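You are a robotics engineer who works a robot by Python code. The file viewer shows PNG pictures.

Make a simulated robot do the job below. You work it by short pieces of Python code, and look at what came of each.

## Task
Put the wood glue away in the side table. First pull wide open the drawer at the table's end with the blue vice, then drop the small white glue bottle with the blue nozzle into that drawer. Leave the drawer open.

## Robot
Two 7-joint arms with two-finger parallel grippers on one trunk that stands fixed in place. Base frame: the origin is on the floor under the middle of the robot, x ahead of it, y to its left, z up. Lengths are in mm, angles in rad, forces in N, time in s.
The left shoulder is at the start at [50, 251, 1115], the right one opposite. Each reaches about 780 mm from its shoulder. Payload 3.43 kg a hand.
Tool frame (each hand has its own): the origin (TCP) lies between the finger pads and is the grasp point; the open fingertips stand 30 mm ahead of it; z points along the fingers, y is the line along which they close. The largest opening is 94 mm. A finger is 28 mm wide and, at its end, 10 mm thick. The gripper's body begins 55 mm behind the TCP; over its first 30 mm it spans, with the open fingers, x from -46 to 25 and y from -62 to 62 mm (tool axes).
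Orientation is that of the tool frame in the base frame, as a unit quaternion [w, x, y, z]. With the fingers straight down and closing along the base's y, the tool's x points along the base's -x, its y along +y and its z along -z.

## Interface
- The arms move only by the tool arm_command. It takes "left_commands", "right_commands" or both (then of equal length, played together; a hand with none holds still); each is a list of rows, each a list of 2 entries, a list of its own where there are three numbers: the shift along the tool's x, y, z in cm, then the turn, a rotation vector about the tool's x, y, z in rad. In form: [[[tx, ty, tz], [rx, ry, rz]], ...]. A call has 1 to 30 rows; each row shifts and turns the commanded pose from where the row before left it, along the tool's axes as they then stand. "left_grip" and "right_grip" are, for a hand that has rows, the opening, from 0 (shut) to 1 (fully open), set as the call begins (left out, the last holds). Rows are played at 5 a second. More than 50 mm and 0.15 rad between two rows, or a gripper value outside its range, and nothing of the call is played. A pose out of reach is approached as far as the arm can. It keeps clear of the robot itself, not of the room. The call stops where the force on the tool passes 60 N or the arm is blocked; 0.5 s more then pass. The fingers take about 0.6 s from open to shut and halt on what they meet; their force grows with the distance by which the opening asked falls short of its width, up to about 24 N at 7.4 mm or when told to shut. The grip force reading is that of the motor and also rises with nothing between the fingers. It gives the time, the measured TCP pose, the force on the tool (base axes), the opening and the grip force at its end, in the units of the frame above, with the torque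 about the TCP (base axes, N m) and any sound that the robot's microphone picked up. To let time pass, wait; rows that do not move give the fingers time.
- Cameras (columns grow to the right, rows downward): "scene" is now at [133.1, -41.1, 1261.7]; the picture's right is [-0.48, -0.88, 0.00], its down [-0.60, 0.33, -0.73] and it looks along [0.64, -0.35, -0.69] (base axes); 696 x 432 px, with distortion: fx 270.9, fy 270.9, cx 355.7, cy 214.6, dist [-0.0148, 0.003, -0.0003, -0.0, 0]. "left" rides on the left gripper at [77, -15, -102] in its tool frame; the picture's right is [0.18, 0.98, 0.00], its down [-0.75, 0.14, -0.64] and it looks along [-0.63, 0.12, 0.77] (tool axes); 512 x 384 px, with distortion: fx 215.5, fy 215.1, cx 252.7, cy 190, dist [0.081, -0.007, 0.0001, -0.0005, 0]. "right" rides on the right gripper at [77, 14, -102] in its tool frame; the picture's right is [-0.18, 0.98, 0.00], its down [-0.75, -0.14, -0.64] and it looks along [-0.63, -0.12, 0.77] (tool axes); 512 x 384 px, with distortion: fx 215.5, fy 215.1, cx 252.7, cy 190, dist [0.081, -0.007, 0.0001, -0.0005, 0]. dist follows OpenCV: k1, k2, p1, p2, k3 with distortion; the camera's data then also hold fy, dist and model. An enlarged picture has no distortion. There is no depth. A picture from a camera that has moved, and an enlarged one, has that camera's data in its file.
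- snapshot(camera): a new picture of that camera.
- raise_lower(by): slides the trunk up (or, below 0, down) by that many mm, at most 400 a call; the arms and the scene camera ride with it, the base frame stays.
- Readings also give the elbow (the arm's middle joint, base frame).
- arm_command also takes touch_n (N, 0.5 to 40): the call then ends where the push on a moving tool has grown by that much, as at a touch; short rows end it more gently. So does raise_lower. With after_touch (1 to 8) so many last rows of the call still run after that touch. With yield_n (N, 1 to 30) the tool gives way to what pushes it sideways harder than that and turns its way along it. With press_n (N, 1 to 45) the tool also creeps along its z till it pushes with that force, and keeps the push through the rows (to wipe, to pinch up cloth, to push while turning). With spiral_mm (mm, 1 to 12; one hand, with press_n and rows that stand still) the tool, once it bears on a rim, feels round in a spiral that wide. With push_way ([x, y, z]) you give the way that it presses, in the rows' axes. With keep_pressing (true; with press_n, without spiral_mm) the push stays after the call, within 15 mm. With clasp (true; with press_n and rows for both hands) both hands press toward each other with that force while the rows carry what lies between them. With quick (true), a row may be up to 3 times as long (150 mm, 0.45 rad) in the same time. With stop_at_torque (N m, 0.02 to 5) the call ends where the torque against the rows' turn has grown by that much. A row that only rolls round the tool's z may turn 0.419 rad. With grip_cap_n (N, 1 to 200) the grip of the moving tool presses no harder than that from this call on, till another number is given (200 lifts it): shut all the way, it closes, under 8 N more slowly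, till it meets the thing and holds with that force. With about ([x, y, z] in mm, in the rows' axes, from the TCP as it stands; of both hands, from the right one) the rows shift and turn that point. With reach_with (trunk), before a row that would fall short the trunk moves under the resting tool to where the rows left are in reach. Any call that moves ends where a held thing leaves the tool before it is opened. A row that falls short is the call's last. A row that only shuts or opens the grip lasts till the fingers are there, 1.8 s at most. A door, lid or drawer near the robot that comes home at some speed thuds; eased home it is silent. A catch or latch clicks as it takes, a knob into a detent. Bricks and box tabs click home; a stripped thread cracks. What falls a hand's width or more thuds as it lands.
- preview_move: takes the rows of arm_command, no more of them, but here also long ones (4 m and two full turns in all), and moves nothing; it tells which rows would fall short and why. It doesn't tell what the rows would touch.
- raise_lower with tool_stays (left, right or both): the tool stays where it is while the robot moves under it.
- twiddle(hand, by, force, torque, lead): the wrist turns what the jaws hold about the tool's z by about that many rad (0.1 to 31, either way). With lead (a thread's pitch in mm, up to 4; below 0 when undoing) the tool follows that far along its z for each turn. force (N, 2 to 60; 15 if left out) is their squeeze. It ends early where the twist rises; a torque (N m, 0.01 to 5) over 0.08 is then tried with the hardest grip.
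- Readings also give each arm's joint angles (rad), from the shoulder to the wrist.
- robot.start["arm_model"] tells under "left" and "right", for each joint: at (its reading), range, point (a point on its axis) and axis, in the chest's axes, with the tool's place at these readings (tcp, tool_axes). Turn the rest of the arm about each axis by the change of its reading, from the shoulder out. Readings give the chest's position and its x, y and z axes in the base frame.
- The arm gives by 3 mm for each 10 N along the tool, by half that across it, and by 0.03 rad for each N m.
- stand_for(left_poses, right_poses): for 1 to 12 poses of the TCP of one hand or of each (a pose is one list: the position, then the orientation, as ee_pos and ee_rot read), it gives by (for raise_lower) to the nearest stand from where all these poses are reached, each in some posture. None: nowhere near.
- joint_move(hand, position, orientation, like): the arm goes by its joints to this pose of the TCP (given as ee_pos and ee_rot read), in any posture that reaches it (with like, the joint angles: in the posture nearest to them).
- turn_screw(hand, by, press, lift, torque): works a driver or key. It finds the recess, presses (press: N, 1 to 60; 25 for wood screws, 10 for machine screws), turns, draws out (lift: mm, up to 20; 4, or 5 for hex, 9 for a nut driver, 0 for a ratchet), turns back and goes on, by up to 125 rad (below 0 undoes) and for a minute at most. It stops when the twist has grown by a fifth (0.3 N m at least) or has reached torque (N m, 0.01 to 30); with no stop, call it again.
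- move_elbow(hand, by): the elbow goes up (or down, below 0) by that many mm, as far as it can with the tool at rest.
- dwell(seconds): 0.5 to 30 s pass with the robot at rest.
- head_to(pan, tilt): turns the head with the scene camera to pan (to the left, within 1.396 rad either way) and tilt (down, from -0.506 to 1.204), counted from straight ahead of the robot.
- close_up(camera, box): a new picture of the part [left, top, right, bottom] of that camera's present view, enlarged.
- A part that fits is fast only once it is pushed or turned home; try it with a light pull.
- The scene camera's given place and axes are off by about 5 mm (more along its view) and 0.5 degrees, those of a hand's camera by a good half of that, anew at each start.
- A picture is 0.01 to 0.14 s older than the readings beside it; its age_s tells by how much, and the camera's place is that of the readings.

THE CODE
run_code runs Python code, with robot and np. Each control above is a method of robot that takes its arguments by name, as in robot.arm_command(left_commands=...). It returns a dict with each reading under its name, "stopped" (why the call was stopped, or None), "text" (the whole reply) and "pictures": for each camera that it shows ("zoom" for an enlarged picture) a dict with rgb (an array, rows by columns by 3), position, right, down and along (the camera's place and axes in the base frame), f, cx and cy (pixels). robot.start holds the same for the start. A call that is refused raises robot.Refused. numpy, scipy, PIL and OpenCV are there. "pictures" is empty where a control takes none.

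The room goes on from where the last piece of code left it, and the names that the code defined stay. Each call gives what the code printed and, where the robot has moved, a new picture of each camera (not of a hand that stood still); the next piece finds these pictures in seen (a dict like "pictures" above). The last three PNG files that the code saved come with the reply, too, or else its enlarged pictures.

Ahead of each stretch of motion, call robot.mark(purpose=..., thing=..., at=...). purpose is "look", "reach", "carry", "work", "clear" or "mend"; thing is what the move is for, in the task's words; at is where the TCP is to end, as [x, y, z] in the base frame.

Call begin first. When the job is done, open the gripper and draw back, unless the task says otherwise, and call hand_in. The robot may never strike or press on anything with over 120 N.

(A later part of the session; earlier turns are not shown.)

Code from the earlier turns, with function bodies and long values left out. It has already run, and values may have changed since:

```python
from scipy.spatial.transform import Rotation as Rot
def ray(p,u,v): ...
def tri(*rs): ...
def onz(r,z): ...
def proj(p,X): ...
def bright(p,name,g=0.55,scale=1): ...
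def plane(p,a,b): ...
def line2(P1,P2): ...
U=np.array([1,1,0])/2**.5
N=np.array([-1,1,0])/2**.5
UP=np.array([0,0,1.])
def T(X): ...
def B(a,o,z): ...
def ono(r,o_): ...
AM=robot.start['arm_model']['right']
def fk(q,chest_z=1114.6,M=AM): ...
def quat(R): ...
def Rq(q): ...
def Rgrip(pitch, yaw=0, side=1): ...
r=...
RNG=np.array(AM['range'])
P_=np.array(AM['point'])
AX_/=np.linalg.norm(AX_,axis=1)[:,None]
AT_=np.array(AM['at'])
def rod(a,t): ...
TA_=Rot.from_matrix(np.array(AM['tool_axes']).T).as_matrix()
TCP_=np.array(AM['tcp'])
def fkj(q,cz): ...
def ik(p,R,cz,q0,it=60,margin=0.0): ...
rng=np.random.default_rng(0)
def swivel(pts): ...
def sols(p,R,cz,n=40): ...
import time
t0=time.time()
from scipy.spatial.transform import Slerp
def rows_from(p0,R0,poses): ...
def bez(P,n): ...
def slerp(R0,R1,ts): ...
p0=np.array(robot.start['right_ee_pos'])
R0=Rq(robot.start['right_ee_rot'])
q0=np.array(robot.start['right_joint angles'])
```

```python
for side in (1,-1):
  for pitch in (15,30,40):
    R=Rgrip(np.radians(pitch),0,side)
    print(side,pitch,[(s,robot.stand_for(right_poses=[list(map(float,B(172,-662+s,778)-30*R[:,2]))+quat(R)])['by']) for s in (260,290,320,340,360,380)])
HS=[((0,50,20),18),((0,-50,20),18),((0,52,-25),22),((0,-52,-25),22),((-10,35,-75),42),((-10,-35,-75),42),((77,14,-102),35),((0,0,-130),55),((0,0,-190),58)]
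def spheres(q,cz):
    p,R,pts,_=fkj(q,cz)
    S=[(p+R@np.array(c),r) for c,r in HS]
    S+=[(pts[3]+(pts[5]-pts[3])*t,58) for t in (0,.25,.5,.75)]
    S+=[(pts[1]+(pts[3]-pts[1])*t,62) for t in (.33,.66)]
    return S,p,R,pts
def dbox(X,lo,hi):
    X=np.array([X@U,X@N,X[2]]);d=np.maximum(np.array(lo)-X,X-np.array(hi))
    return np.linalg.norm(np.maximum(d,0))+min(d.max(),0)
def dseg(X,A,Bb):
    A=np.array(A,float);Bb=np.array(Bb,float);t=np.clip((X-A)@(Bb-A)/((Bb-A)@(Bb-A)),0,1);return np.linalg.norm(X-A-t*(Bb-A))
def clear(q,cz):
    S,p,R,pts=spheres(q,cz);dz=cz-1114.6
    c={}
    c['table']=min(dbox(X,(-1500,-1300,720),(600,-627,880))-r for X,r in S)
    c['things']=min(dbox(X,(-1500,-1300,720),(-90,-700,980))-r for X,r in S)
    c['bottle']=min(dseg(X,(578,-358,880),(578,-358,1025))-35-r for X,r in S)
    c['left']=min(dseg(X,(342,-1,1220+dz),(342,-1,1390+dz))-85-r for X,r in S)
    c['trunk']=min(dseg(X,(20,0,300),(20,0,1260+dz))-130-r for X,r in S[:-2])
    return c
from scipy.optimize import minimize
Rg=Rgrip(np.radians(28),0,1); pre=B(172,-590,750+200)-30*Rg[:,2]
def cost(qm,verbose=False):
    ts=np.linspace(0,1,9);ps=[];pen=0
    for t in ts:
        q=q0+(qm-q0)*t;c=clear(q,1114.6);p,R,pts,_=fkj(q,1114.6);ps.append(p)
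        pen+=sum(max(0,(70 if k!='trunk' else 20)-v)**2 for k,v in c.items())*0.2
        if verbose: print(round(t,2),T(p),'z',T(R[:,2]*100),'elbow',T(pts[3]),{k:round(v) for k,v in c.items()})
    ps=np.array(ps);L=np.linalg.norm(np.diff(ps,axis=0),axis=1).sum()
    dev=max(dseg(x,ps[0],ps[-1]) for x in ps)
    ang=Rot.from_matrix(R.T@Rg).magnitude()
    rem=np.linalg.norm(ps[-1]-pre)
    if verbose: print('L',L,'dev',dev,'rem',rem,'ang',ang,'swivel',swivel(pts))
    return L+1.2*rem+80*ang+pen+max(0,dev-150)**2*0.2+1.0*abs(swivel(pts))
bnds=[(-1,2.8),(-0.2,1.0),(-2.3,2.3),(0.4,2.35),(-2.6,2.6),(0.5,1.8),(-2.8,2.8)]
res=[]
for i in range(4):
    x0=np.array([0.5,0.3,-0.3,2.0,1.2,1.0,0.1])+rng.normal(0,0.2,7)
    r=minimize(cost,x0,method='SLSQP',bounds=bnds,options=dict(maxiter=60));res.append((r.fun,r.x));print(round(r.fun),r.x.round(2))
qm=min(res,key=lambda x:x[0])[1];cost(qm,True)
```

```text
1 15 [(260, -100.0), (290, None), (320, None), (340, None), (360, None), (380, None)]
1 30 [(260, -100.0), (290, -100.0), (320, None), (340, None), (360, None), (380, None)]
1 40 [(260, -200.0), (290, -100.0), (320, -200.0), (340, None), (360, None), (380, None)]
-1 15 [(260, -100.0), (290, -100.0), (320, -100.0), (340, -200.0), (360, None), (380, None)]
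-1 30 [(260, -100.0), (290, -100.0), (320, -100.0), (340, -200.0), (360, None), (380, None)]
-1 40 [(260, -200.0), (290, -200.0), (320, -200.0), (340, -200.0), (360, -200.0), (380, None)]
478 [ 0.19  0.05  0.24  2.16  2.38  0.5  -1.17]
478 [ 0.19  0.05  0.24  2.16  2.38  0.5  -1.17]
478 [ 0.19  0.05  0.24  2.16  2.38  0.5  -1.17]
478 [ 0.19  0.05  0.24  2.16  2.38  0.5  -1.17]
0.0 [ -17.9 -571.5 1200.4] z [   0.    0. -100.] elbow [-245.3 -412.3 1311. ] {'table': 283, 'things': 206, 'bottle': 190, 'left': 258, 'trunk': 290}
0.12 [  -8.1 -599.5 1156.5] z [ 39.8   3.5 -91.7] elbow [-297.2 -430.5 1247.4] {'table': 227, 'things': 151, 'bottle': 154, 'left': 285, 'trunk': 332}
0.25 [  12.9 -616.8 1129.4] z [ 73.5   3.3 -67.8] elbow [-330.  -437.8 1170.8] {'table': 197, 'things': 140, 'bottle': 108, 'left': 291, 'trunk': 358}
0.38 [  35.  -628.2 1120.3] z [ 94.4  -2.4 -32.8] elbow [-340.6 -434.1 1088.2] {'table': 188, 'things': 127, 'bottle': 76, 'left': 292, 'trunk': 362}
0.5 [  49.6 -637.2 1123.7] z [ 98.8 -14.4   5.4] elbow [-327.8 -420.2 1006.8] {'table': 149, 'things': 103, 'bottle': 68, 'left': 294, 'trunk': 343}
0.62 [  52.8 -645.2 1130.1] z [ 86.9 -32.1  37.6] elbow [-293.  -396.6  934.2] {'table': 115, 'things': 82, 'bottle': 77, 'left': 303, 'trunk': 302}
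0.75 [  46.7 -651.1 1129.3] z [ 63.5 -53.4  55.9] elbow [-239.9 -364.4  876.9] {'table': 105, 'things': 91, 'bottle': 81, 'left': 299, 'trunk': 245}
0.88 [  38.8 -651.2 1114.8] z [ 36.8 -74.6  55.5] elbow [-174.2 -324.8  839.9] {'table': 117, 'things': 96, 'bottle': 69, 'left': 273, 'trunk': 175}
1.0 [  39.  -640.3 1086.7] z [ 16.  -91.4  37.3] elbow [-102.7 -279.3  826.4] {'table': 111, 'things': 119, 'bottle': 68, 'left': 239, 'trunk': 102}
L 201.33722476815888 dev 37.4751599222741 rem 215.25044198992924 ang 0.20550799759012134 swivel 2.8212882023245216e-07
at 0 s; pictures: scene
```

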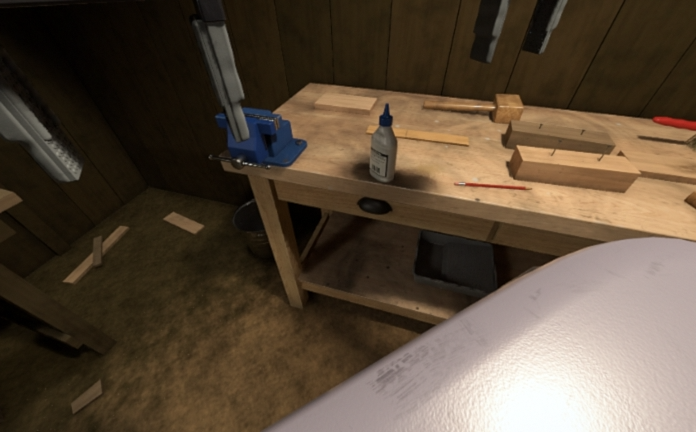

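```python
def maxpull(R):
    best=None
    for s in range(260,440,15):
        b=robot.stand_for(right_poses=[list(map(float,B(172,-662+s,778)-30*R[:,2]))+quat(R)])['by']
        if b is not None: best=(s,b)
        elif best and s>best[0]+30: break
    return best
for side in (1,-1):
  for pitch in (30,45):
    print(side,pitch,[(yaw,maxpull(Rgrip(np.radians(pitch),np.radians(yaw),side))) for yaw in (-15,0,15)])
def ik_sw(p,R,cz,q,sw):
    q,pts=ik(p,R,cz,q)
    if q is None: return None,None
    for k in range(60):
        e=sw-swivel(pts)
        if abs(e)<0.5: break
        J=fkj(q,cz)[3];nv=np.linalg.svd(J)[2][-1]
        g=(swivel(fkj(q+1e-3*nv,cz)[2])-swivel(pts))/1e-3
        q2,p2=ik(p,R,cz,q+nv*np.clip(e/g,-.15,.15))
        if q2 is None: break
        q,pts=q2,p2
    return q,pts
RS=RNG.copy();RNG[6]=[-5,5]
for pitch in (25,35):
  for cz in (920,980):
    R=Rgrip(np.radians(pitch),0,-1)
    for s in (-50,0,150,330):
        o=[]
        for sw in (-20,0,20):
            q,pts=ik_sw(B(172,-662+s,778)-30*R[:,2],R,cz,[0.2,0,-0.3,1.5,1.1,1.1,2.9],sw)
            o.append(None if q is None else (q[[1,3,5,6]].round(2).tolist(),T(pts[3]).round().tolist()))
        print(pitch,cz,s,o)
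RNG[:]=RS
```

```text
1 30 [(-15, (260, -200.0)), (0, (290, -100.0)), (15, (350, -200.0))]
1 45 [(-15, (260, -200.0)), (0, (320, -100.0)), (15, (380, -100.0))]
-1 30 [(-15, (320, -200.0)), (0, (350, -200.0)), (15, (395, -200.0))]
-1 45 [(-15, (335, -200.0)), (0, (380, -200.0)), (15, (425, -200.0))]
25 920 -50 [([0.19, 1.28, 1.02, 3.27], [-70.0, -356.0, 669.0]), ([-0.01, 1.28, 0.82, 3.34], [-36.0, -314.0, 660.0]), ([-0.21, 1.28, 0.65, 3.54], [5.0, -278.0, 669.0])]
25 920 0 [([0.18, 1.45, 1.1, 3.16], [-86.0, -336.0, 654.0]), ([-0.04, 1.45, 0.88, 3.23], [-52.0, -285.0, 645.0]), ([-0.26, 1.45, 0.68, 3.42], [-10.0, -240.0, 654.0])]
25 920 150 [([0.18, 1.76, 1.45, 2.94], [-112.0, -299.0, 636.0]), ([-0.04, 1.76, 1.18, 3.01], [-97.0, -227.0, 625.0]), ([-0.29, 1.76, 0.94, 3.16], [-68.0, -160.0, 636.0])]
25 920 330 [([0.05, 1.78, 1.92, 2.67], [-76.0, -272.0, 635.0]), ([-0.06, 1.78, 1.67, 2.78], [-102.0, -202.0, 625.0]), ([-0.22, 1.78, 1.44, 2.93], [-112.0, -130.0, 635.0])]
25 980 -50 [([0.16, 1.07, 1.09, 3.49], [-63.0, -350.0, 727.0]), ([-0.01, 1.07, 0.93, 3.58], [-35.0, -315.0, 721.0]), ([-0.18, 1.07, 0.8, 3.75], [-1.0, -286.0, 727.0])]
25 980 0 [([0.16, 1.25, 1.16, 3.38], [-82.0, -328.0, 712.0]), ([-0.04, 1.25, 0.97, 3.46], [-54.0, -283.0, 704.0]), ([-0.24, 1.25, 0.82, 3.64], [-16.0, -245.0, 712.0])]
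25 980 150 [([0.17, 1.57, 1.5, 3.13], [-116.0, -290.0, 693.0]), ([-0.03, 1.57, 1.26, 3.21], [-103.0, -225.0, 684.0]), ([-0.26, 1.57, 1.06, 3.36], [-76.0, -165.0, 693.0])]
25 980 330 [([0.05, 1.59, 2.0, 2.87], [-84.0, -267.0, 692.0]), ([-0.04, 1.59, 1.76, 2.97], [-108.0, -204.0, 684.0]), ([-0.19, 1.59, 1.55, 3.1], [-116.0, -138.0, 692.0])]
35 920 -50 [([0.18, 1.09, 1.09, 3.54], [-60.0, -361.0, 675.0]), ([0.0, 1.09, 0.94, 3.66], [-30.0, -326.0, 668.0]), ([-0.17, 1.09, 0.84, 3.85], [5.0, -297.0, 675.0])]
35 920 0 [([0.17, 1.29, 1.14, 3.4], [-79.0, -339.0, 657.0]), ([-0.03, 1.29, 0.96, 3.53], [-48.0, -294.0, 649.0]), ([-0.23, 1.29, 0.83, 3.74], [-8.0, -256.0, 657.0])]
35 920 150 [([0.17, 1.64, 1.41, 3.1], [-114.0, -297.0, 635.0]), ([-0.04, 1.64, 1.18, 3.22], [-97.0, -230.0, 626.0]), ([-0.28, 1.64, 1.0, 3.42], [-66.0, -169.0, 635.0])]
35 920 330 [([0.08, 1.7, 1.86, 2.76], [-89.0, -274.0, 633.0]), ([-0.04, 1.7, 1.63, 2.89], [-110.0, -206.0, 624.0]), ([-0.2, 1.7, 1.43, 3.07], [-116.0, -136.0, 633.0])]
35 980 -50 [([0.14, 0.8, 1.22, 3.75], [-43.0, -360.0, 740.0]), ([0.0, 0.8, 1.12, 3.85], [-22.0, -335.0, 736.0]), ([-0.13, 0.8, 1.05, 3.98], [4.0, -315.0, 740.0])]
35 980 0 [([0.14, 1.04, 1.25, 3.6], [-68.0, -335.0, 718.0]), ([-0.03, 1.04, 1.11, 3.71], [-42.0, -298.0, 712.0]), ([-0.2, 1.04, 1.01, 3.88], [-10.0, -268.0, 718.0])]
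35 980 150 [([0.15, 1.42, 1.51, 3.28], [-110.0, -289.0, 693.0]), ([-0.04, 1.42, 1.31, 3.39], [-96.0, -230.0, 686.0]), ([-0.25, 1.42, 1.15, 3.57], [-68.0, -177.0, 693.0])]
35 980 330 [([0.07, 1.49, 1.96, 2.94], [-90.0, -267.0, 691.0]), ([-0.04, 1.49, 1.75, 3.06], [-110.0, -207.0, 684.0]), ([-0.19, 1.49, 1.57, 3.22], [-114.0, -144.0, 691.0])]
at 0 s; pictures: scene
```

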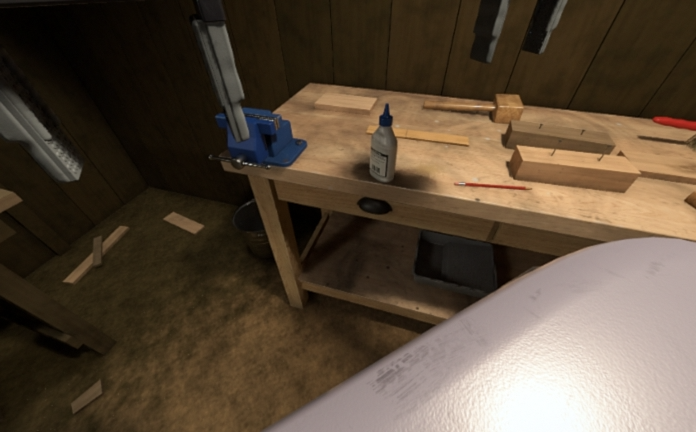

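```python
def Rcup(pitch,psi):
    R=Rgrip(np.radians(pitch),0,1)
    return R@Rot.from_rotvec([0,np.radians(psi),0]).as_matrix()
Rg=Rcup(38,15);print('axes',[T(Rg[:,i]*100) for i in range(3)])
print([(psi,maxpull(Rcup(38,psi))) for psi in (8,15,22)])
pre=B(172,-659,780+200)-130*Rg[:,2];print(T(pre))
bnds=[(-1,2.8),(-0.2,1.0),(-2.3,2.3),(0.4,2.3),(-2.6,2.35),(0.55,1.8),(-2.8,2.8)]
r=minimize(cost,qm,method='SLSQP',bounds=bnds,options=dict(maxiter=60));qm=r.x;print(qm);cost(qm,True)
pm,Rm,_,_=fkj(qm,1114.6)
n=10;q=qm
for p,R in zip(bez([pm,(pm+pre)/2+N*25,pre],n),slerp(Rm,Rg,np.linspace(0,1,n+1)[1:])):
    q,pts=ik_sw(p,R,1114.6,q,-5);print(T(p),q.round(2),{k:round(v) for k,v in clear(q,1114.6).items()})
g=B(172,-659,780)-30*Rg[:,2]
for s in (0,100,200,300,350):
    q,pts=ik_sw(g+N*s,Rg,914.6,q,0);print(s,q.round(2),T(pts[3]),T(pts[5]))
```

```text
axes [array([ 96.6,  20.4, -15.9]), array([-0. , 61.6, 78.8]), array([ 25.9, -76.1,  59.5])]
[(8, (365, -200.0)), (15, (335, -100.0)), (22, (335, -100.0))]
[ 138.4 -560.   902.7]
[ 0.161  0.039  0.236  2.154  2.35   0.55  -1.123]
0.0 [ -17.9 -571.5 1200.4] z [   0.    0. -100.] elbow [-245.3 -412.3 1311. ] {'table': 283, 'things': 206, 'bottle': 190, 'left': 258, 'trunk': 290}
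0.12 [  -7.9 -601.3 1155. ] z [ 39.9   3.1 -91.6] elbow [-297.  -430.9 1246.9] {'table': 225, 'things': 149, 'bottle': 152, 'left': 287, 'trunk': 332}
0.25 [  13.  -620.2 1126.2] z [ 73.5   2.3 -67.7] elbow [-329.9 -438.1 1170. ] {'table': 194, 'things': 136, 'bottle': 107, 'left': 295, 'trunk': 358}
0.38 [  34.8 -633.  1115.1] z [ 94.3  -4.3 -33. ] elbow [-340.8 -433.8 1087. ] {'table': 184, 'things': 121, 'bottle': 75, 'left': 298, 'trunk': 362}
0.5 [  48.8 -643.1 1116.1] z [ 98.4 -17.2   4.8] elbow [-328.5 -418.7 1005.4] {'table': 143, 'things': 97, 'bottle': 66, 'left': 302, 'trunk': 342}
0.62 [  51.3 -651.8 1119.6] z [ 86.1 -35.8  36.2] elbow [-294.4 -393.7  932.5] {'table': 110, 'things': 78, 'bottle': 73, 'left': 312, 'trunk': 301}
0.75 [  44.5 -657.4 1115.4] z [ 62.1 -57.5  53.3] elbow [-242.2 -359.8  875. ] {'table': 98, 'things': 80, 'bottle': 80, 'left': 304, 'trunk': 242}
0.88 [  36.1 -656.1 1097.1] z [ 34.9 -78.4  51.3] elbow [-177.2 -318.6  837.8] {'table': 111, 'things': 87, 'bottle': 67, 'left': 280, 'trunk': 172}
1.0 [  36.  -642.3 1065.2] z [ 13.6 -94.   31.2] elbow [-106.4 -271.9  824.4] {'table': 95, 'things': 115, 'bottle': 69, 'left': 242, 'trunk': 97}
L 214.81534536948647 dev 44.40270958567403 rem 208.96934000863763 ang 0.3588701194794028 swivel 7.792986491204563e-07
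[  46.2 -629.6 1049. ] [ 0.09  0.09  0.16  2.14  2.13  0.55 -0.87] {'table': 82, 'things': 124, 'bottle': 57, 'left': 244, 'trunk': 102}
[  56.4 -617.9 1032.7] [ 0.04  0.08  0.11  2.11  1.93  0.52 -0.66] {'table': 71, 'things': 135, 'bottle': 47, 'left': 249, 'trunk': 97}
[  66.7 -607.1 1016.5] [ 0.    0.07  0.07  2.07  1.7   0.51 -0.45] {'table': 60, 'things': 148, 'bottle': 37, 'left': 251, 'trunk': 91}
[  76.9 -597.4 1000.2] [-0.03  0.06  0.04  2.02  1.48  0.51 -0.23] {'table': 47, 'things': 161, 'bottle': 28, 'left': 256, 'trunk': 86}
[  87.2 -588.7  984. ] [-0.04  0.07  0.    1.96  1.29  0.55 -0.04] {'table': 37, 'things': 174, 'bottle': 21, 'left': 262, 'trunk': 86}
[  97.4 -581.   967.7] [-0.05  0.07 -0.03  1.9   1.13  0.6   0.12] {'table': 29, 'things': 187, 'bottle': 15, 'left': 271, 'trunk': 85}
[ 107.6 -574.2  951.5] [-0.05  0.07 -0.06  1.82  0.99  0.65  0.26] {'table': 23, 'things': 196, 'bottle': 10, 'left': 280, 'trunk': 85}
[ 117.9 -568.5  935.2] [-0.04  0.07 -0.09  1.74  0.87  0.72  0.37] {'table': 11, 'things': 206, 'bottle': 7, 'left': 286, 'trunk': 84}
[ 128.1 -563.8  918.9] [-0.02  0.06 -0.11  1.65  0.77  0.78  0.47] {'table': 3, 'things': 214, 'bottle': 5, 'left': 288, 'trunk': 84}
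[ 138.4 -560.   902.7] [ 0.01  0.06 -0.13  1.55  0.69  0.86  0.55] {'table': 3, 'things': 222, 'bottle': 4, 'left': 286, 'trunk': 83}
0 [0.24 0.01 0.04 1.46 0.59 0.63 0.62] [ -80.4 -280.   630.6] [ 115.1 -491.6  649.1]
100 [ 0.02 -0.   -0.18  1.73  0.79  0.73  0.31] [-120.7 -228.   617.4] [ 115.1 -391.6  649.1]
200 [-0.11  0.06 -0.49  1.88  0.92  0.96  0.04] [-159.3 -207.8  616.8] [ 115.1 -291.6  649.1]
300 [-0.11  0.13 -0.86  1.91  0.96  1.27 -0.2 ] [-170.9 -215.3  617.7] [ 115.1 -191.6  649.1]
350 [-0.07  0.12 -1.05  1.89  0.95  1.42 -0.31] [-161.5 -218.2  616.9] [ 115.  -141.6  649.1]
at 0 s; pictures: scene
```

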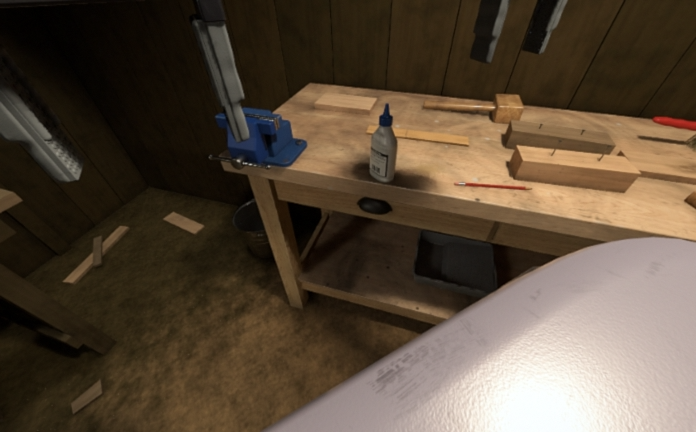

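```python
Rg=Rcup(38,10)
pre=B(150,-540,905)
def cost2(qm):
    c=cost(qm)
    for t in np.linspace(0,1,9):
        k=clear(q0+(qm-q0)*t,1114.6); c+=0.2*max(0,90-k['bottle'])**2+0.2*max(0,90-k['things'])**2
    return c
bnds=[(-1,2.8),(-0.2,1.0),(-2.3,2.3),(0.4,2.25),(-2.6,2.3),(0.55,1.8),(-2.8,2.8)]
r=minimize(cost2,qm,method='SLSQP',bounds=bnds,options=dict(maxiter=60));qm=r.x;print(qm);cost(qm,True)
pm,Rm,_,_=fkj(qm,1114.6)
print(robot.stand_for(right_poses=[list(map(float,pm))+quat(Rm)])['by'])
def show(r):
    print('t',r['time_s'],'stopped',r['stopped'],'TCP',T(r['right_ee_pos']),'F(T)',T(r['right_ft_force']),'w',r['right_width'],'ff',r['right_finger_force'],'\n q',r['right_joint angles'],'elbowT',T(r['right_elbow']),'chest',r['chest position'])
    for l in r['text'].split('\n'):
        if 'sound' in l.lower() or 'short' in l.lower(): print('  !!',l)
cl=[clear(q0+(qm-q0)*t,1114.6) for t in np.linspace(0,1,21)]
if min(c['bottle'] for c in cl)>75 and min(c['things'] for c in cl)>70:
    robot.mark(purpose='reach',thing='drawer at the table\'s end with the blue vice (its cup handle)',at=[float(v) for v in (B(172,-659,780)-30*Rg[:,2]).round()])
    last=robot.joint_move(hand='right',position=list(map(float,pm)),orientation=quat(Rm),like=list(map(float,qm)))
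    show(last);print(last['text'])
```

```text
[ 0.334  0.08   0.225  2.177  2.3    0.55  -0.997]
0.0 [ -17.9 -571.5 1200.4] z [   0.    0. -100.] elbow [-245.3 -412.3 1311. ] {'table': 283, 'things': 206, 'bottle': 190, 'left': 258, 'trunk': 290}
0.12 [  -8.5 -600.7 1162.7] z [ 40.4   1.1 -91.5] elbow [-298.4 -428.6 1249.1] {'table': 233, 'things': 156, 'bottle': 157, 'left': 286, 'trunk': 331}
0.25 [  12.9 -619.3 1142.5] z [ 74.3  -0.6 -66.9] elbow [-331.  -436.2 1173.9] {'table': 211, 'things': 149, 'bottle': 116, 'left': 291, 'trunk': 357}
0.38 [  35.9 -630.9 1141.3] z [ 94.9  -6.2 -30.8] elbow [-339.7 -435.4 1092.5] {'table': 206, 'things': 145, 'bottle': 89, 'left': 290, 'trunk': 362}
0.5 [  51.  -638.5 1154. ] z [ 98.2 -16.4   9.1] elbow [-323.5 -426.7 1012.5] {'table': 165, 'things': 124, 'bottle': 89, 'left': 291, 'trunk': 345}
0.62 [  53.4 -643.8 1171. ] z [ 84.5 -31.2  43.5] elbow [-284.2 -410.2  941.6] {'table': 129, 'things': 100, 'bottle': 108, 'left': 298, 'trunk': 308}
0.75 [  45.  -647.  1181.2] z [ 58.7 -49.5  64.1] elbow [-226.1 -385.9  886.5] {'table': 121, 'things': 111, 'bottle': 89, 'left': 277, 'trunk': 255}
0.88 [  33.5 -645.9 1177. ] z [ 29.6 -69.2  65.8] elbow [-155.5 -353.9  852. ] {'table': 137, 'things': 132, 'bottle': 88, 'left': 247, 'trunk': 192}
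1.0 [  29.3 -636.5 1156.9] z [  7.3 -86.8  49.1] elbow [ -80.2 -314.6  841.1] {'table': 171, 'things': 147, 'bottle': 89, 'left': 214, 'trunk': 127}
L 196.8665858286029 dev 30.774660553153804 rem 295.52880327628685 ang 0.21134925750243158 swivel -3.6396501666432103e-07
0.0
Traceback (most recent call last):
  File "code12", line 20, in <module>
    last=robot.joint_move(hand='right',position=list(map(float,pm)),orientation=quat(Rm),like=list(map(float,qm)))
Refused: it found no way there; nothing moved
at 0 s; pictures: scene
```

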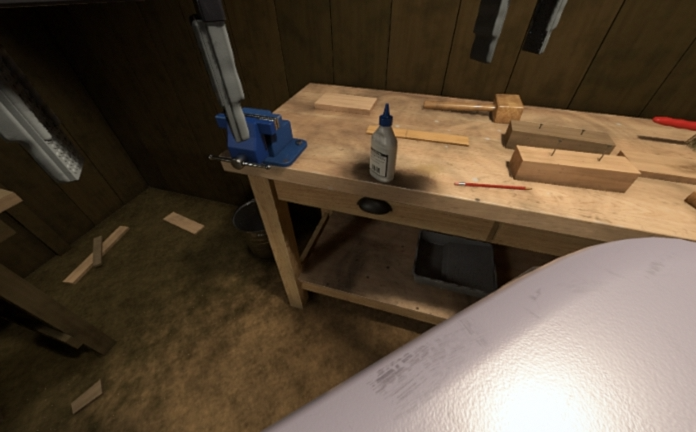

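```python
def pv(poses,p=None,R=None):
    r=robot.preview_move(right_commands=rows_from(p0 if p is None else p,R0 if R is None else R,poses));return r
jp=[fkj(q0+(qm-q0)*t,1114.6)[:2] for t in np.linspace(0,1,21)[1:]]
r=pv(jp);print({k:v for k,v in r.items() if k!='pictures'})
print(pv([(pm,Rm)])['text'])
g2=B(172,-659,980)-30*Rg[:,2]
print(pv(jp+[(pre,Rg),(g2,Rg)]+[(g2+N*s,Rg) for s in (100,200,250,300,330)])['text'])
print(pv([(pre,Rg)])['text'])
```

```text
{'stopped': None, 'text': 'every row is in reach', 'every row is in reach': ''}
every row is in reach
right hand would fall short: row 25 (row 25: the arm would meet the robot's body; short by 30.0 mm and 0.0 rad; the last pose is in reach with the trunk moved by -50.0 mm; with reach_with the robot looks for a place from which the rows are in reach)
right hand would fall short: row 1 (row 1: joint 7 at its end (1 is at the shoulder); short by 39.0 mm and 0.297 rad; another posture of the arm reaches the last pose; with reach_with the robot looks for a place from which the rows are in reach)
at 0 s; pictures: scene
```

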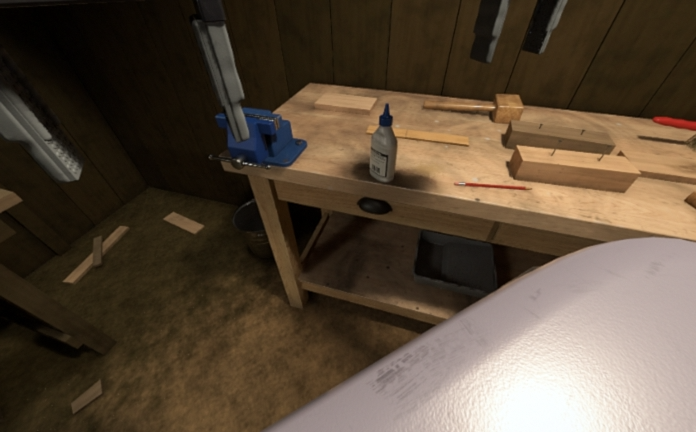

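```python
def dense(poses,p,R,dp=15,da=0.06):
    out=[]
    for pp,RR in poses:
        n=int(max(1,np.ceil(np.linalg.norm(pp-p)/dp),np.ceil(Rot.from_matrix(R.T@RR).magnitude()/da)))
        ts=np.linspace(0,1,n+1)[1:]
        out+=list(zip([p+(pp-p)*t for t in ts],slerp(R,RR,ts)));p,R=pp,RR
    return out
def emu(poses,q,cz,every=5):
    p,R,_,_=fkj(q,cz)
    D=dense(poses,p,R)
    for i,(pp,RR) in enumerate(D):
        q2,pts=ik(pp,RR,cz,q)
        if q2 is None: print('fail at',i,T(pp),q.round(2));return q
        jump=np.abs(q2-q).max();q=q2
        if i%every==0 or i==len(D)-1 or jump>0.5: print(i,T(pp),q.round(2),'sw',round(swivel(pts)),'jump',round(jump,2))
    return q
_=emu(jp+[(pre,Rg),(g2,Rg),(g2+N*330,Rg)],q0,1114.6)
# probes: roll the tool at the end of the path till joint 7 ends -> tells joint 7's reading there
def probe7(poses):
    out=[]
    for sg in (1,-1):
        p,R=poses[-1];n=30-len(poses);st=5.6/n
        rows=rows_from(p0,R0,poses)+[[[0,0,0],[0,0,sg*st]]]*n
        out.append((sg*round(st,2),len(poses),robot.preview_move(right_commands=rows)['text'][:200]))
    return out
for o in probe7(jp[1::2]): print(o)
for o in probe7(jp[1::2]+[(pre,Rg),(g2,Rg)]): print(o)
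```

```text
0 [ -17.4 -575.9 1194.8] [-0.24  2.27  0.52  1.44  2.26 -1.77  0.21] sw -110 jump 0.04
5 [ -11.7 -595.8 1169. ] [-0.22  2.06  0.54  1.5   2.24 -1.59  0.12] sw -98 jump 0.04
10 [   0.7 -610.3 1151.2] [-0.2   1.87  0.56  1.56  2.23 -1.4   0.03] sw -88 jump 0.04
15 [  16.1 -621.  1141.6] [-0.2   1.69  0.58  1.63  2.24 -1.2  -0.07] sw -79 jump 0.04
20 [  31.6 -629.  1140.1] [-0.22  1.54  0.58  1.69  2.3  -0.97 -0.21] sw -75 jump 0.05
25 [  44.1 -634.7 1146.2] [-0.2   1.42  0.52  1.75  2.42 -0.72 -0.39] sw -72 jump 0.05
30 [  51.8 -639.2 1156.3] [-0.08  1.27  0.39  1.82  2.52 -0.5  -0.57] sw -65 jump 0.04
35 [  54.  -642.9 1167.8] [ 0.05  1.05  0.32  1.88  2.52 -0.33 -0.69] sw -54 jump 0.05
40 [  50.4 -645.6 1177. ] [ 0.13  0.83  0.3   1.94  2.49 -0.16 -0.78] sw -42 jump 0.05
45 [  43.4 -647.1 1181.3] [ 0.2   0.6   0.29  2.    2.43  0.   -0.85] sw -29 jump 0.04
50 [  35.5 -646.6 1179.2] [ 0.25  0.39  0.28  2.07  2.37  0.18 -0.9 ] sw -17 jump 0.04
55 [  30.2 -642.7 1169.1] [ 0.3   0.22  0.25  2.13  2.32  0.39 -0.94] sw -8 jump 0.04
60 [  35.4 -631.7 1144.3] [ 0.3   0.05  0.22  2.17  2.22  0.51 -0.93] sw 1 jump 0.07
65 [  65.5 -607.6 1081.3] [ 0.17 -0.21  0.25  2.09  1.46  0.23 -0.33] sw 15 jump 0.31
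70 [  95.7 -583.4 1018.4] [ 0.03  0.   -0.    1.94  1.1   0.58  0.11] sw 0 jump 0.06
75 [ 125.9 -559.3  955.4] [ 0.01  0.06 -0.16  1.73  0.93  0.84  0.3 ] sw -5 jump 0.05
80 [ 152.1 -552.   912.1] [ 0.07  0.07 -0.24  1.51  0.83  0.99  0.4 ] sw -7 jump 0.03
85 [ 162.6 -611.8  947.6] [ 0.22  0.11 -0.17  1.45  0.9   0.87  0.4 ] sw -10 jump 0.03
90 [ 166.8 -590.7  961.8] [ 0.19  0.06 -0.17  1.54  0.9   0.84  0.33] sw -7 jump 0.04
95 [ 166.8 -515.7  961.8] [ 0.03 -0.02 -0.26  1.71  0.84  0.88  0.23] sw 1 jump 0.03
100 [ 166.8 -440.7  961.8] [-0.12 -0.09 -0.39  1.81  0.75  0.96  0.15] sw 10 jump 0.03
105 [ 166.8 -365.7  961.8] [-0.25 -0.15 -0.55  1.85  0.64  1.07  0.09] sw 21 jump 0.03
109 [ 166.8 -305.7  961.8] [-0.34 -0.19 -0.68  1.83  0.55  1.17  0.05] sw 29 jump 0.03
(0.28, 10, "right hand would fall short: row 27, 28, 29, 30 (row 27: the arm would meet the robot's body; short by 0.0 mm and 0.175 rad; another posture of the arm reaches the last pose; with reach_with the robot")
(-0.28, 10, 'right hand would fall short: row 23, 24, 25, 26, 27, 28, 29, 30 (row 23: joint 3, 7 at its end (1 is at the shoulder); short by 3.0 mm and 0.192 rad; another posture of the arm reaches the last pose; ')
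(0.31, 12, 'right hand would fall short: row 22, 23, 24, 25, 26, 27, 28, 29, 30 (row 22: joint 7 at its end (1 is at the shoulder); short by 0.0 mm and 0.332 rad; another posture of the arm reaches the last pose;')
(-0.31, 12, "right hand would fall short: row 25, 26, 27, 28, 29, 30 (row 25: the arm would meet the robot's body; short by 1.0 mm and 0.314 rad; another posture of the arm reaches the last pose; with reach_with t")
at 0 s; pictures: scene
```

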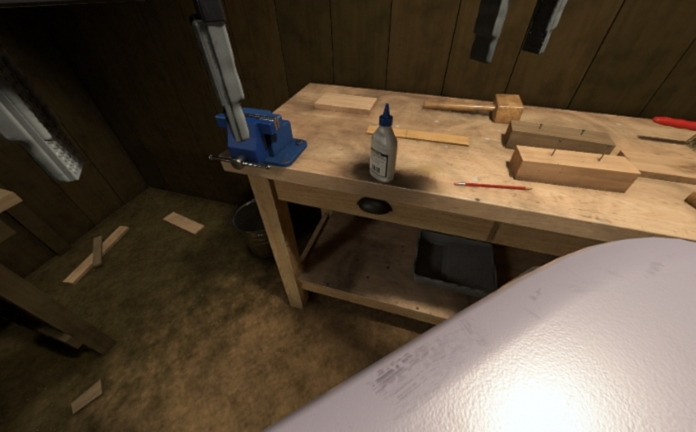

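```python
qpre,_=ik_sw(pre,Rg,1114.6,np.array([0.05,0.07,-0.2,1.55,0.85,0.95,0.4]),-3);print(qpre)
def qpath(x,n):
    return bez([q0,x[:7],x[7:],qpre],n)
def cost3(x,verbose=False):
    qs=qpath(x,12);pp=p0;RR=R0;qq=q0;c=0;L=0;A=0
    for q in qs:
        k=clear(q,1114.6);p,R,pts,_=fkj(q,1114.6)
        dl=np.linalg.norm(p-pp);da=Rot.from_matrix(RR.T@R).magnitude();L+=dl;A+=da
        c+=(dl**2+(120*da)**2+(70*np.linalg.norm(q-qq))**2)/30
        c+=0.1*(max(0,60-k['bottle'])**2+max(0,45-k['table'])**2+max(0,70-k['things'])**2)+3000*max(0,q[3]-2.1)**2
        pp,RR,qq=p,R,q
        if verbose: print(T(p),T(R[:,2]*100),q.round(2),{a:round(b) for a,b in k.items()})
    if verbose: print(L,A)
    return c
r=minimize(cost3,np.r_[q0+(qm-q0)*.6,qm],method='SLSQP',options=dict(maxiter=80));xb=r.x;cost3(xb,True)
path1=[fkj(q,1114.6)[:2] for q in qpath(xb,26)];path1[-1]=(pre,Rg)
rows1=rows_from(p0,R0,path1);print(max(np.linalg.norm(r[0]) for r in rows1),max(np.linalg.norm(r[1]) for r in rows1))
print(pv(path1)['text'])
_=emu(path1,q0,1114.6,6)
for o in probe7(path1[1::2]+[(g2,Rg)]): print(o)
print(pv(path1[1::2]+[(g2,Rg)]+[(g2+N*s,Rg) for s in range(30,400,30)])['text'])
```

```text
[ 0.033  0.03  -0.218  1.517  0.77   0.991  0.436]
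[  -2.2 -572.  1171.3] [ 26.3  -4.5 -96.4] [-0.26  2.04  0.68  1.61  2.14 -1.64  0.33] {'table': 247, 'things': 179, 'bottle': 166, 'left': 255, 'trunk': 325}
[  10.8 -582.4 1140.6] [ 51.2 -10.9 -85.2] [-0.27  1.79  0.75  1.78  2.   -1.43  0.39] {'table': 211, 'things': 153, 'bottle': 137, 'left': 262, 'trunk': 338}
[  22.5 -595.9 1107.2] [ 71.  -18.7 -67.9] [-0.3   1.54  0.74  1.92  1.84 -1.18  0.41] {'table': 175, 'things': 132, 'bottle': 104, 'left': 274, 'trunk': 343}
[  32.8 -605.3 1072.8] [ 84.  -27.4 -46.8] [-0.33  1.31  0.68  2.03  1.67 -0.91  0.41] {'table': 141, 'things': 105, 'bottle': 80, 'left': 287, 'trunk': 344}
[  41.2 -606.1 1040.7] [ 89.9 -36.7 -23.9] [-0.36  1.08  0.58  2.1   1.5  -0.63  0.38] {'table': 110, 'things': 81, 'bottle': 66, 'left': 295, 'trunk': 324}
[  47.5 -597.8 1013.3] [ 88.8 -46.   -1.1] [-0.37  0.88  0.44  2.15  1.33 -0.34  0.34] {'table': 80, 'things': 80, 'bottle': 58, 'left': 297, 'trunk': 290}
[  52.5 -582.4  991.2] [ 81.2 -54.8  19.8] [-0.37  0.69  0.29  2.15  1.17 -0.05  0.3 ] {'table': 54, 'things': 103, 'bottle': 55, 'left': 294, 'trunk': 249}
[  58.6 -563.   972.6] [ 68.7 -62.6  36.9] [-0.36  0.51  0.14  2.12  1.03  0.22  0.28] {'table': 43, 'things': 134, 'bottle': 57, 'left': 288, 'trunk': 204}
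[  69.6 -543.   955.4] [ 53.7 -68.5  49.2] [-0.31  0.36 -0.    2.04  0.92  0.47  0.26] {'table': 44, 'things': 167, 'bottle': 59, 'left': 280, 'trunk': 159}
[  88.8 -527.2  938.5] [ 39.1 -72.4  56.9] [-0.24  0.23 -0.12  1.92  0.83  0.69  0.28] {'table': 44, 'things': 200, 'bottle': 57, 'left': 272, 'trunk': 120}
[ 116.9 -523.   921.7] [ 26.8 -74.9  60.5] [-0.12  0.12 -0.2   1.74  0.78  0.86  0.34] {'table': 41, 'things': 227, 'bottle': 46, 'left': 271, 'trunk': 92}
[ 150. -540.  905.] [ 17.4 -77.6  60.6] [ 0.03  0.03 -0.22  1.52  0.77  0.99  0.44] {'table': 23, 'things': 250, 'bottle': 23, 'left': 282, 'trunk': 75}
391.79818615161787 2.774658781351686
2.059189594561059 0.13041681298871202
every row is in reach
0 [ -15.3 -571.1 1195.9] [-0.24  2.28  0.52  1.46  2.26 -1.77  0.24] sw -111 jump 0.04
6 [  -1.2 -572.7 1168.9] [-0.16  2.09  0.51  1.63  2.21 -1.55  0.29] sw -100 jump 0.04
12 [  10.7 -582.5 1140.5] [-0.07  1.86  0.47  1.78  2.07 -1.35  0.35] sw -89 jump 0.04
18 [  21.6 -594.8 1109.8] [ 0.01  1.55  0.44  1.91  1.84 -1.21  0.42] sw -73 jump 0.06
24 [  31.3 -604.2 1078.1] [-0.04  1.22  0.52  2.01  1.6  -1.1   0.42] sw -58 jump 0.05
30 [  41.8 -605.8 1038.4] [-0.15  0.88  0.53  2.11  1.39 -0.83  0.33] sw -47 jump 0.06
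36 [  49.9 -591.4 1002.5] [-0.23  0.53  0.45  2.16  1.33 -0.48  0.09] sw -37 jump 0.06
42 [  57.5 -566.1  975.3] [-0.24  0.13  0.38  2.13  1.8  -0.31 -0.68] sw -15 jump 0.16
48 [  73.2 -538.8  951.5] [-0.13 -0.4   0.5   2.02  2.12 -0.59 -1.29] sw 25 jump 0.09
54 [ 105.2 -522.7  928.2] [-0.13 -0.4   0.3   1.82  2.83 -0.65 -1.98] sw 31 jump 0.08
fail at 55 [ 112.2 -523.   924.3] [-0.13 -0.4   0.3   1.82  2.83 -0.65 -1.98]
(0.35, 14, 'right hand would fall short: row 23, 24, 25, 26, 27, 28, 29, 30 (row 23: joint 7 at its end (1 is at the shoulder); short by 1.0 mm and 0.367 rad; another posture of the arm reaches the last pose; wit')
(-0.35, 14, "right hand would fall short: row 25, 26, 27, 28, 29, 30 (row 25: the arm would meet the robot's body; short by 0.0 mm and 0.105 rad; another posture of the arm reaches the last pose; with reach_with t")
every row is in reach
at 0 s; pictures: scene
```

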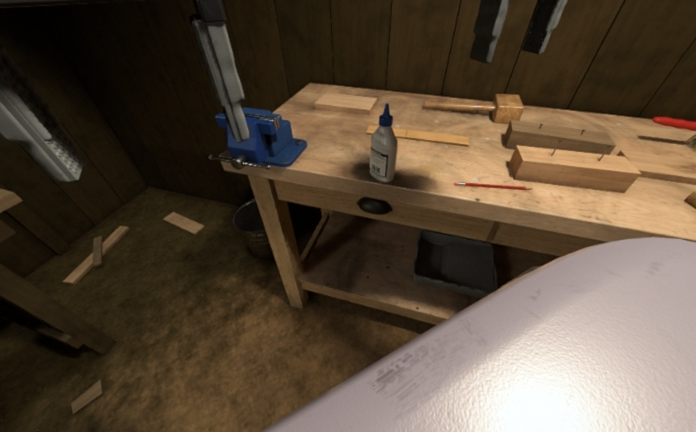

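```python
def cost4(x):
    c=cost3(x);qq=q0
    for q in qpath(x,12):
        J=fkj((q+qq)/2,1114.6)[3];nv=np.linalg.svd(J)[2][-1]
        c+=8000*(nv@(q-qq))**2;qq=q
    return c
r=minimize(cost4,xb,method='SLSQP',options=dict(maxiter=80));xc=r.x;cost3(xc,True)
path1=[fkj(q,1114.6)[:2] for q in qpath(xc,26)];path1[-1]=(pre,Rg)
rows1=rows_from(p0,R0,path1);print(max(np.linalg.norm(r[0]) for r in rows1),max(np.linalg.norm(r[1]) for r in rows1))
print(pv(path1)['text'])
_=emu(path1,q0,1114.6,6)
for o in probe7(path1[1::2]+[(g2,Rg)]): print(o)
print(pv(path1[1::2]+[(g2,Rg)]+[(g2+N*s,Rg) for s in range(30,400,30)])['text'])
print(pv(path1+[(g2,Rg)]+[(g2+N*s,Rg) for s in (200,300,360)])['text'])
```

```text
[  -1.1 -590.7 1187.2] [ 26.2 -18.7 -94.7] [-0.17  2.11  0.56  1.61  2.09 -1.54  0.38] {'table': 267, 'things': 188, 'bottle': 159, 'left': 265, 'trunk': 315}
[  19.3 -610.6 1168.8] [ 52.5 -30.2 -79.6] [-0.12  1.88  0.57  1.77  1.91 -1.27  0.44] {'table': 245, 'things': 173, 'bottle': 130, 'left': 274, 'trunk': 336}
[  39.3 -624.5 1146.9] [ 74.1 -35.8 -56.8] [-0.11  1.63  0.55  1.9   1.73 -1.    0.43] {'table': 223, 'things': 166, 'bottle': 107, 'left': 280, 'trunk': 348}
[  54.  -629.3 1122.8] [ 87.2 -39.1 -29.4] [-0.12  1.36  0.51  2.    1.54 -0.73  0.38] {'table': 191, 'things': 143, 'bottle': 79, 'left': 282, 'trunk': 347}
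[  60.5 -625.6 1097. ] [ 90.1 -43.3  -1.2] [-0.15  1.09  0.44  2.07  1.36 -0.46  0.3 ] {'table': 140, 'things': 109, 'bottle': 58, 'left': 283, 'trunk': 325}
[  59.3 -615.3 1069.2] [ 83.3 -50.1  23.4] [-0.18  0.82  0.35  2.11  1.2  -0.2   0.21] {'table': 105, 'things': 90, 'bottle': 50, 'left': 283, 'trunk': 283}
[  54.9 -599.8 1039.2] [ 69.5 -58.7  41.5] [-0.21  0.57  0.26  2.12  1.05  0.05  0.12] {'table': 85, 'things': 95, 'bottle': 54, 'left': 283, 'trunk': 229}
[  54.1 -580.4 1007.8] [ 52.7 -67.   52.3] [-0.22  0.36  0.15  2.08  0.92  0.29  0.06] {'table': 62, 'things': 123, 'bottle': 64, 'left': 281, 'trunk': 171}
[  63.2 -559.1  977.2] [ 36.7 -73.4  57.2] [-0.22  0.19  0.05  2.01  0.83  0.5   0.04] {'table': 50, 'things': 149, 'bottle': 66, 'left': 277, 'trunk': 120}
[  85.1 -539.9  949.5] [ 24.8 -77.1  58.6] [-0.18  0.07 -0.05  1.89  0.77  0.7   0.09] {'table': 44, 'things': 180, 'bottle': 59, 'left': 271, 'trunk': 82}
[ 117.3 -529.3  925.5] [ 18.5 -78.5  59.1] [-0.1   0.01 -0.14  1.73  0.75  0.86  0.21] {'table': 37, 'things': 218, 'bottle': 44, 'left': 270, 'trunk': 64}
[ 150. -540.  905.] [ 17.4 -77.6  60.6] [ 0.03  0.03 -0.22  1.52  0.77  0.99  0.44] {'table': 23, 'things': 250, 'bottle': 23, 'left': 282, 'trunk': 75}
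411.7323529774352 3.038364524684503
1.9295823029539552 0.15537304126643472
every row is in reach
0 [ -15.5 -574.2 1198.7] [-0.23  2.29  0.52  1.45  2.25 -1.76  0.25] sw -111 jump 0.04
6 [   0.5 -592.3 1185.8] [-0.13  2.13  0.5   1.62  2.12 -1.49  0.36] sw -102 jump 0.04
12 [  19.3 -610.5 1168.7] [-0.05  1.92  0.47  1.77  1.95 -1.23  0.42] sw -91 jump 0.04
18 [  37.7 -623.5 1148.6] [-0.    1.66  0.43  1.89  1.75 -1.    0.43] sw -79 jump 0.05
24 [  52.  -629.  1126.6] [-0.01  1.36  0.44  1.99  1.54 -0.82  0.39] sw -66 jump 0.05
30 [  59.6 -627.  1103.1] [-0.08  1.09  0.44  2.06  1.38 -0.59  0.3 ] sw -56 jump 0.04
36 [  60.1 -618.9 1078. ] [-0.14  0.85  0.39  2.11  1.27 -0.33  0.18] sw -49 jump 0.04
42 [  55.2 -601.1 1041.6] [-0.21  0.6   0.26  2.12  1.16  0.04  0.03] sw -42 jump 0.08
48 [  55.6 -573.9  998.1] [-0.23  0.37  0.08  2.06  1.02  0.41 -0.05] sw -29 jump 0.06
54 [  77.1 -545.3  957.6] [-0.19  0.19 -0.09  1.93  0.92  0.71 -0.03] sw -14 jump 0.05
60 [ 120.  -529.2  923.8] [-0.07  0.1  -0.23  1.71  0.87  0.94  0.15] sw -6 jump 0.04
64 [ 150. -540.  905.] [ 0.05  0.1  -0.29  1.52  0.87  1.04  0.38] sw -9 jump 0.06
(0.35, 14, 'right hand would fall short: row 23, 24, 25, 26, 27, 28, 29, 30 (row 23: joint 7 at its end (1 is at the shoulder); short by 1.0 mm and 0.367 rad; another posture of the arm reaches the last pose; wit')
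(-0.35, 14, "right hand would fall short: row 25, 26, 27, 28, 29, 30 (row 25: the arm would meet the robot's body; short by 0.0 mm and 0.122 rad; another posture of the arm reaches the last pose; with reach_with t")
right hand would fall short: row 22 (row 22: the arm would meet the robot's body; short by 20.0 mm and 0.0 rad; another posture of the arm reaches the last pose; with reach_with the robot looks for a place from which the rows are in reach)
right hand would fall short: row 28 (row 28: the arm would meet the robot's body; short by 13.0 mm and 0.0 rad; another posture of the arm reaches the last pose; with reach_with the robot looks for a place from which the rows are in reach)
at 0 s; pictures: scene
```

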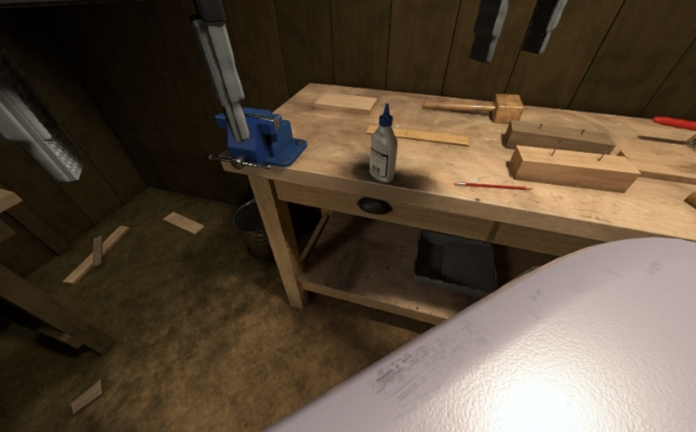

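```python
path1=[fkj(q,1114.6)[:2] for q in qpath(xc,29)];path1[-1]=(pre,Rg)
rows1=rows_from(p0,R0,path1);print(max(np.linalg.norm(r[1]) for r in rows1))
t=pv(path1)['text'];print(t)
if t.startswith('every'):
    robot.mark(purpose='reach',thing="handle of the drawer at the table's end with the blue vice",at=[float(v) for v in (B(172,-659,780)-30*Rg[:,2]).round()])
    last=robot.arm_command(right_commands=rows1,right_grip=0.36);show(last)
    err=np.linalg.norm(np.array(last['right_ee_pos'])-pre);ea=Rot.from_matrix(Rq(last['right_ee_rot']).T@Rg).magnitude();print(err,ea)
    if last['stopped'] is None and err<6 and ea<0.05 and last['right_joint angles'][5]>0:
        last=robot.raise_lower(by=-190);show(last)
```

```text
0.13950467274843462
every row is in reach
t 6.3 stopped None TCP [ 150.4 -540.7  908.3] F(T) [1.1 0.5 0.9] w 33.6 ff 0.0 
 q [0.051, 0.094, -0.291, 1.525, 0.874, 1.033, 0.375] elbowT [-133.5 -251.7  817.5] chest [0.1, 0.7, 1114.6]
3.4023922856247735 0.007028926979222453
t 9.2 stopped None TCP [ 150.5 -540.2  718. ] F(T) [ 0.2 -0.8 -0.6] w 33.6 ff 0.0 
 q [0.052, 0.099, -0.298, 1.529, 0.885, 1.035, 0.367] elbowT [-135.7 -254.8  630.7] chest [-1.5, 0.5, 923.9]
at 9 s; pictures: scene, right, left
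```

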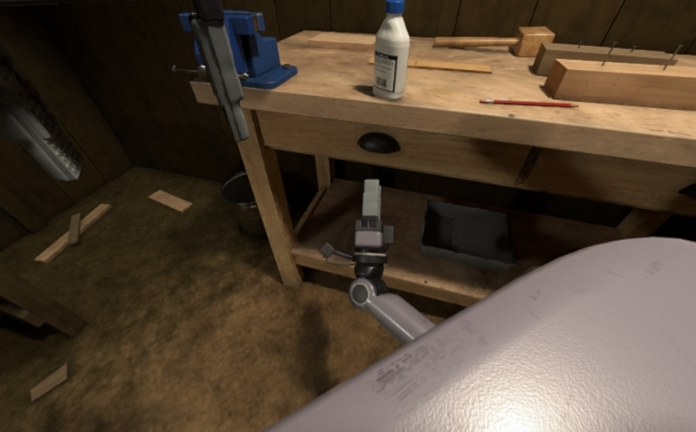

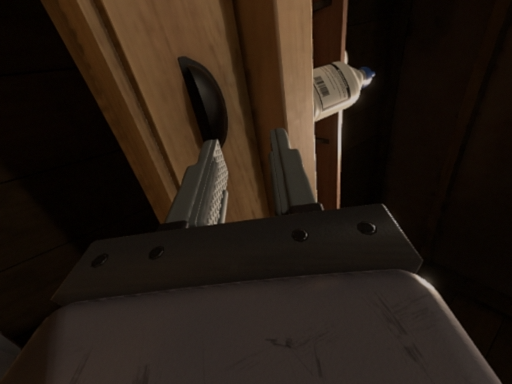

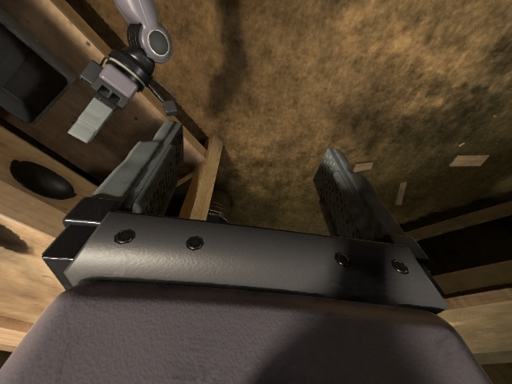

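```python
S1=dict(seen)
Y1=robot.close_up(camera='right',box=[150,40,310,160])['pictures']['zoom']
Y2=robot.close_up(camera='scene',box=[320,120,436,192])['pictures']['zoom']
Y3=robot.close_up(camera='left',box=[0,115,120,205])['pictures']['zoom']
bright(Y1,'a.png',0.42,2);bright(Y2,'b.png',0.5,1.5);bright(Y3,'c.png',0.5,2)
```

```text
at 9 s; pictures: a.png, b.png, c.png
```

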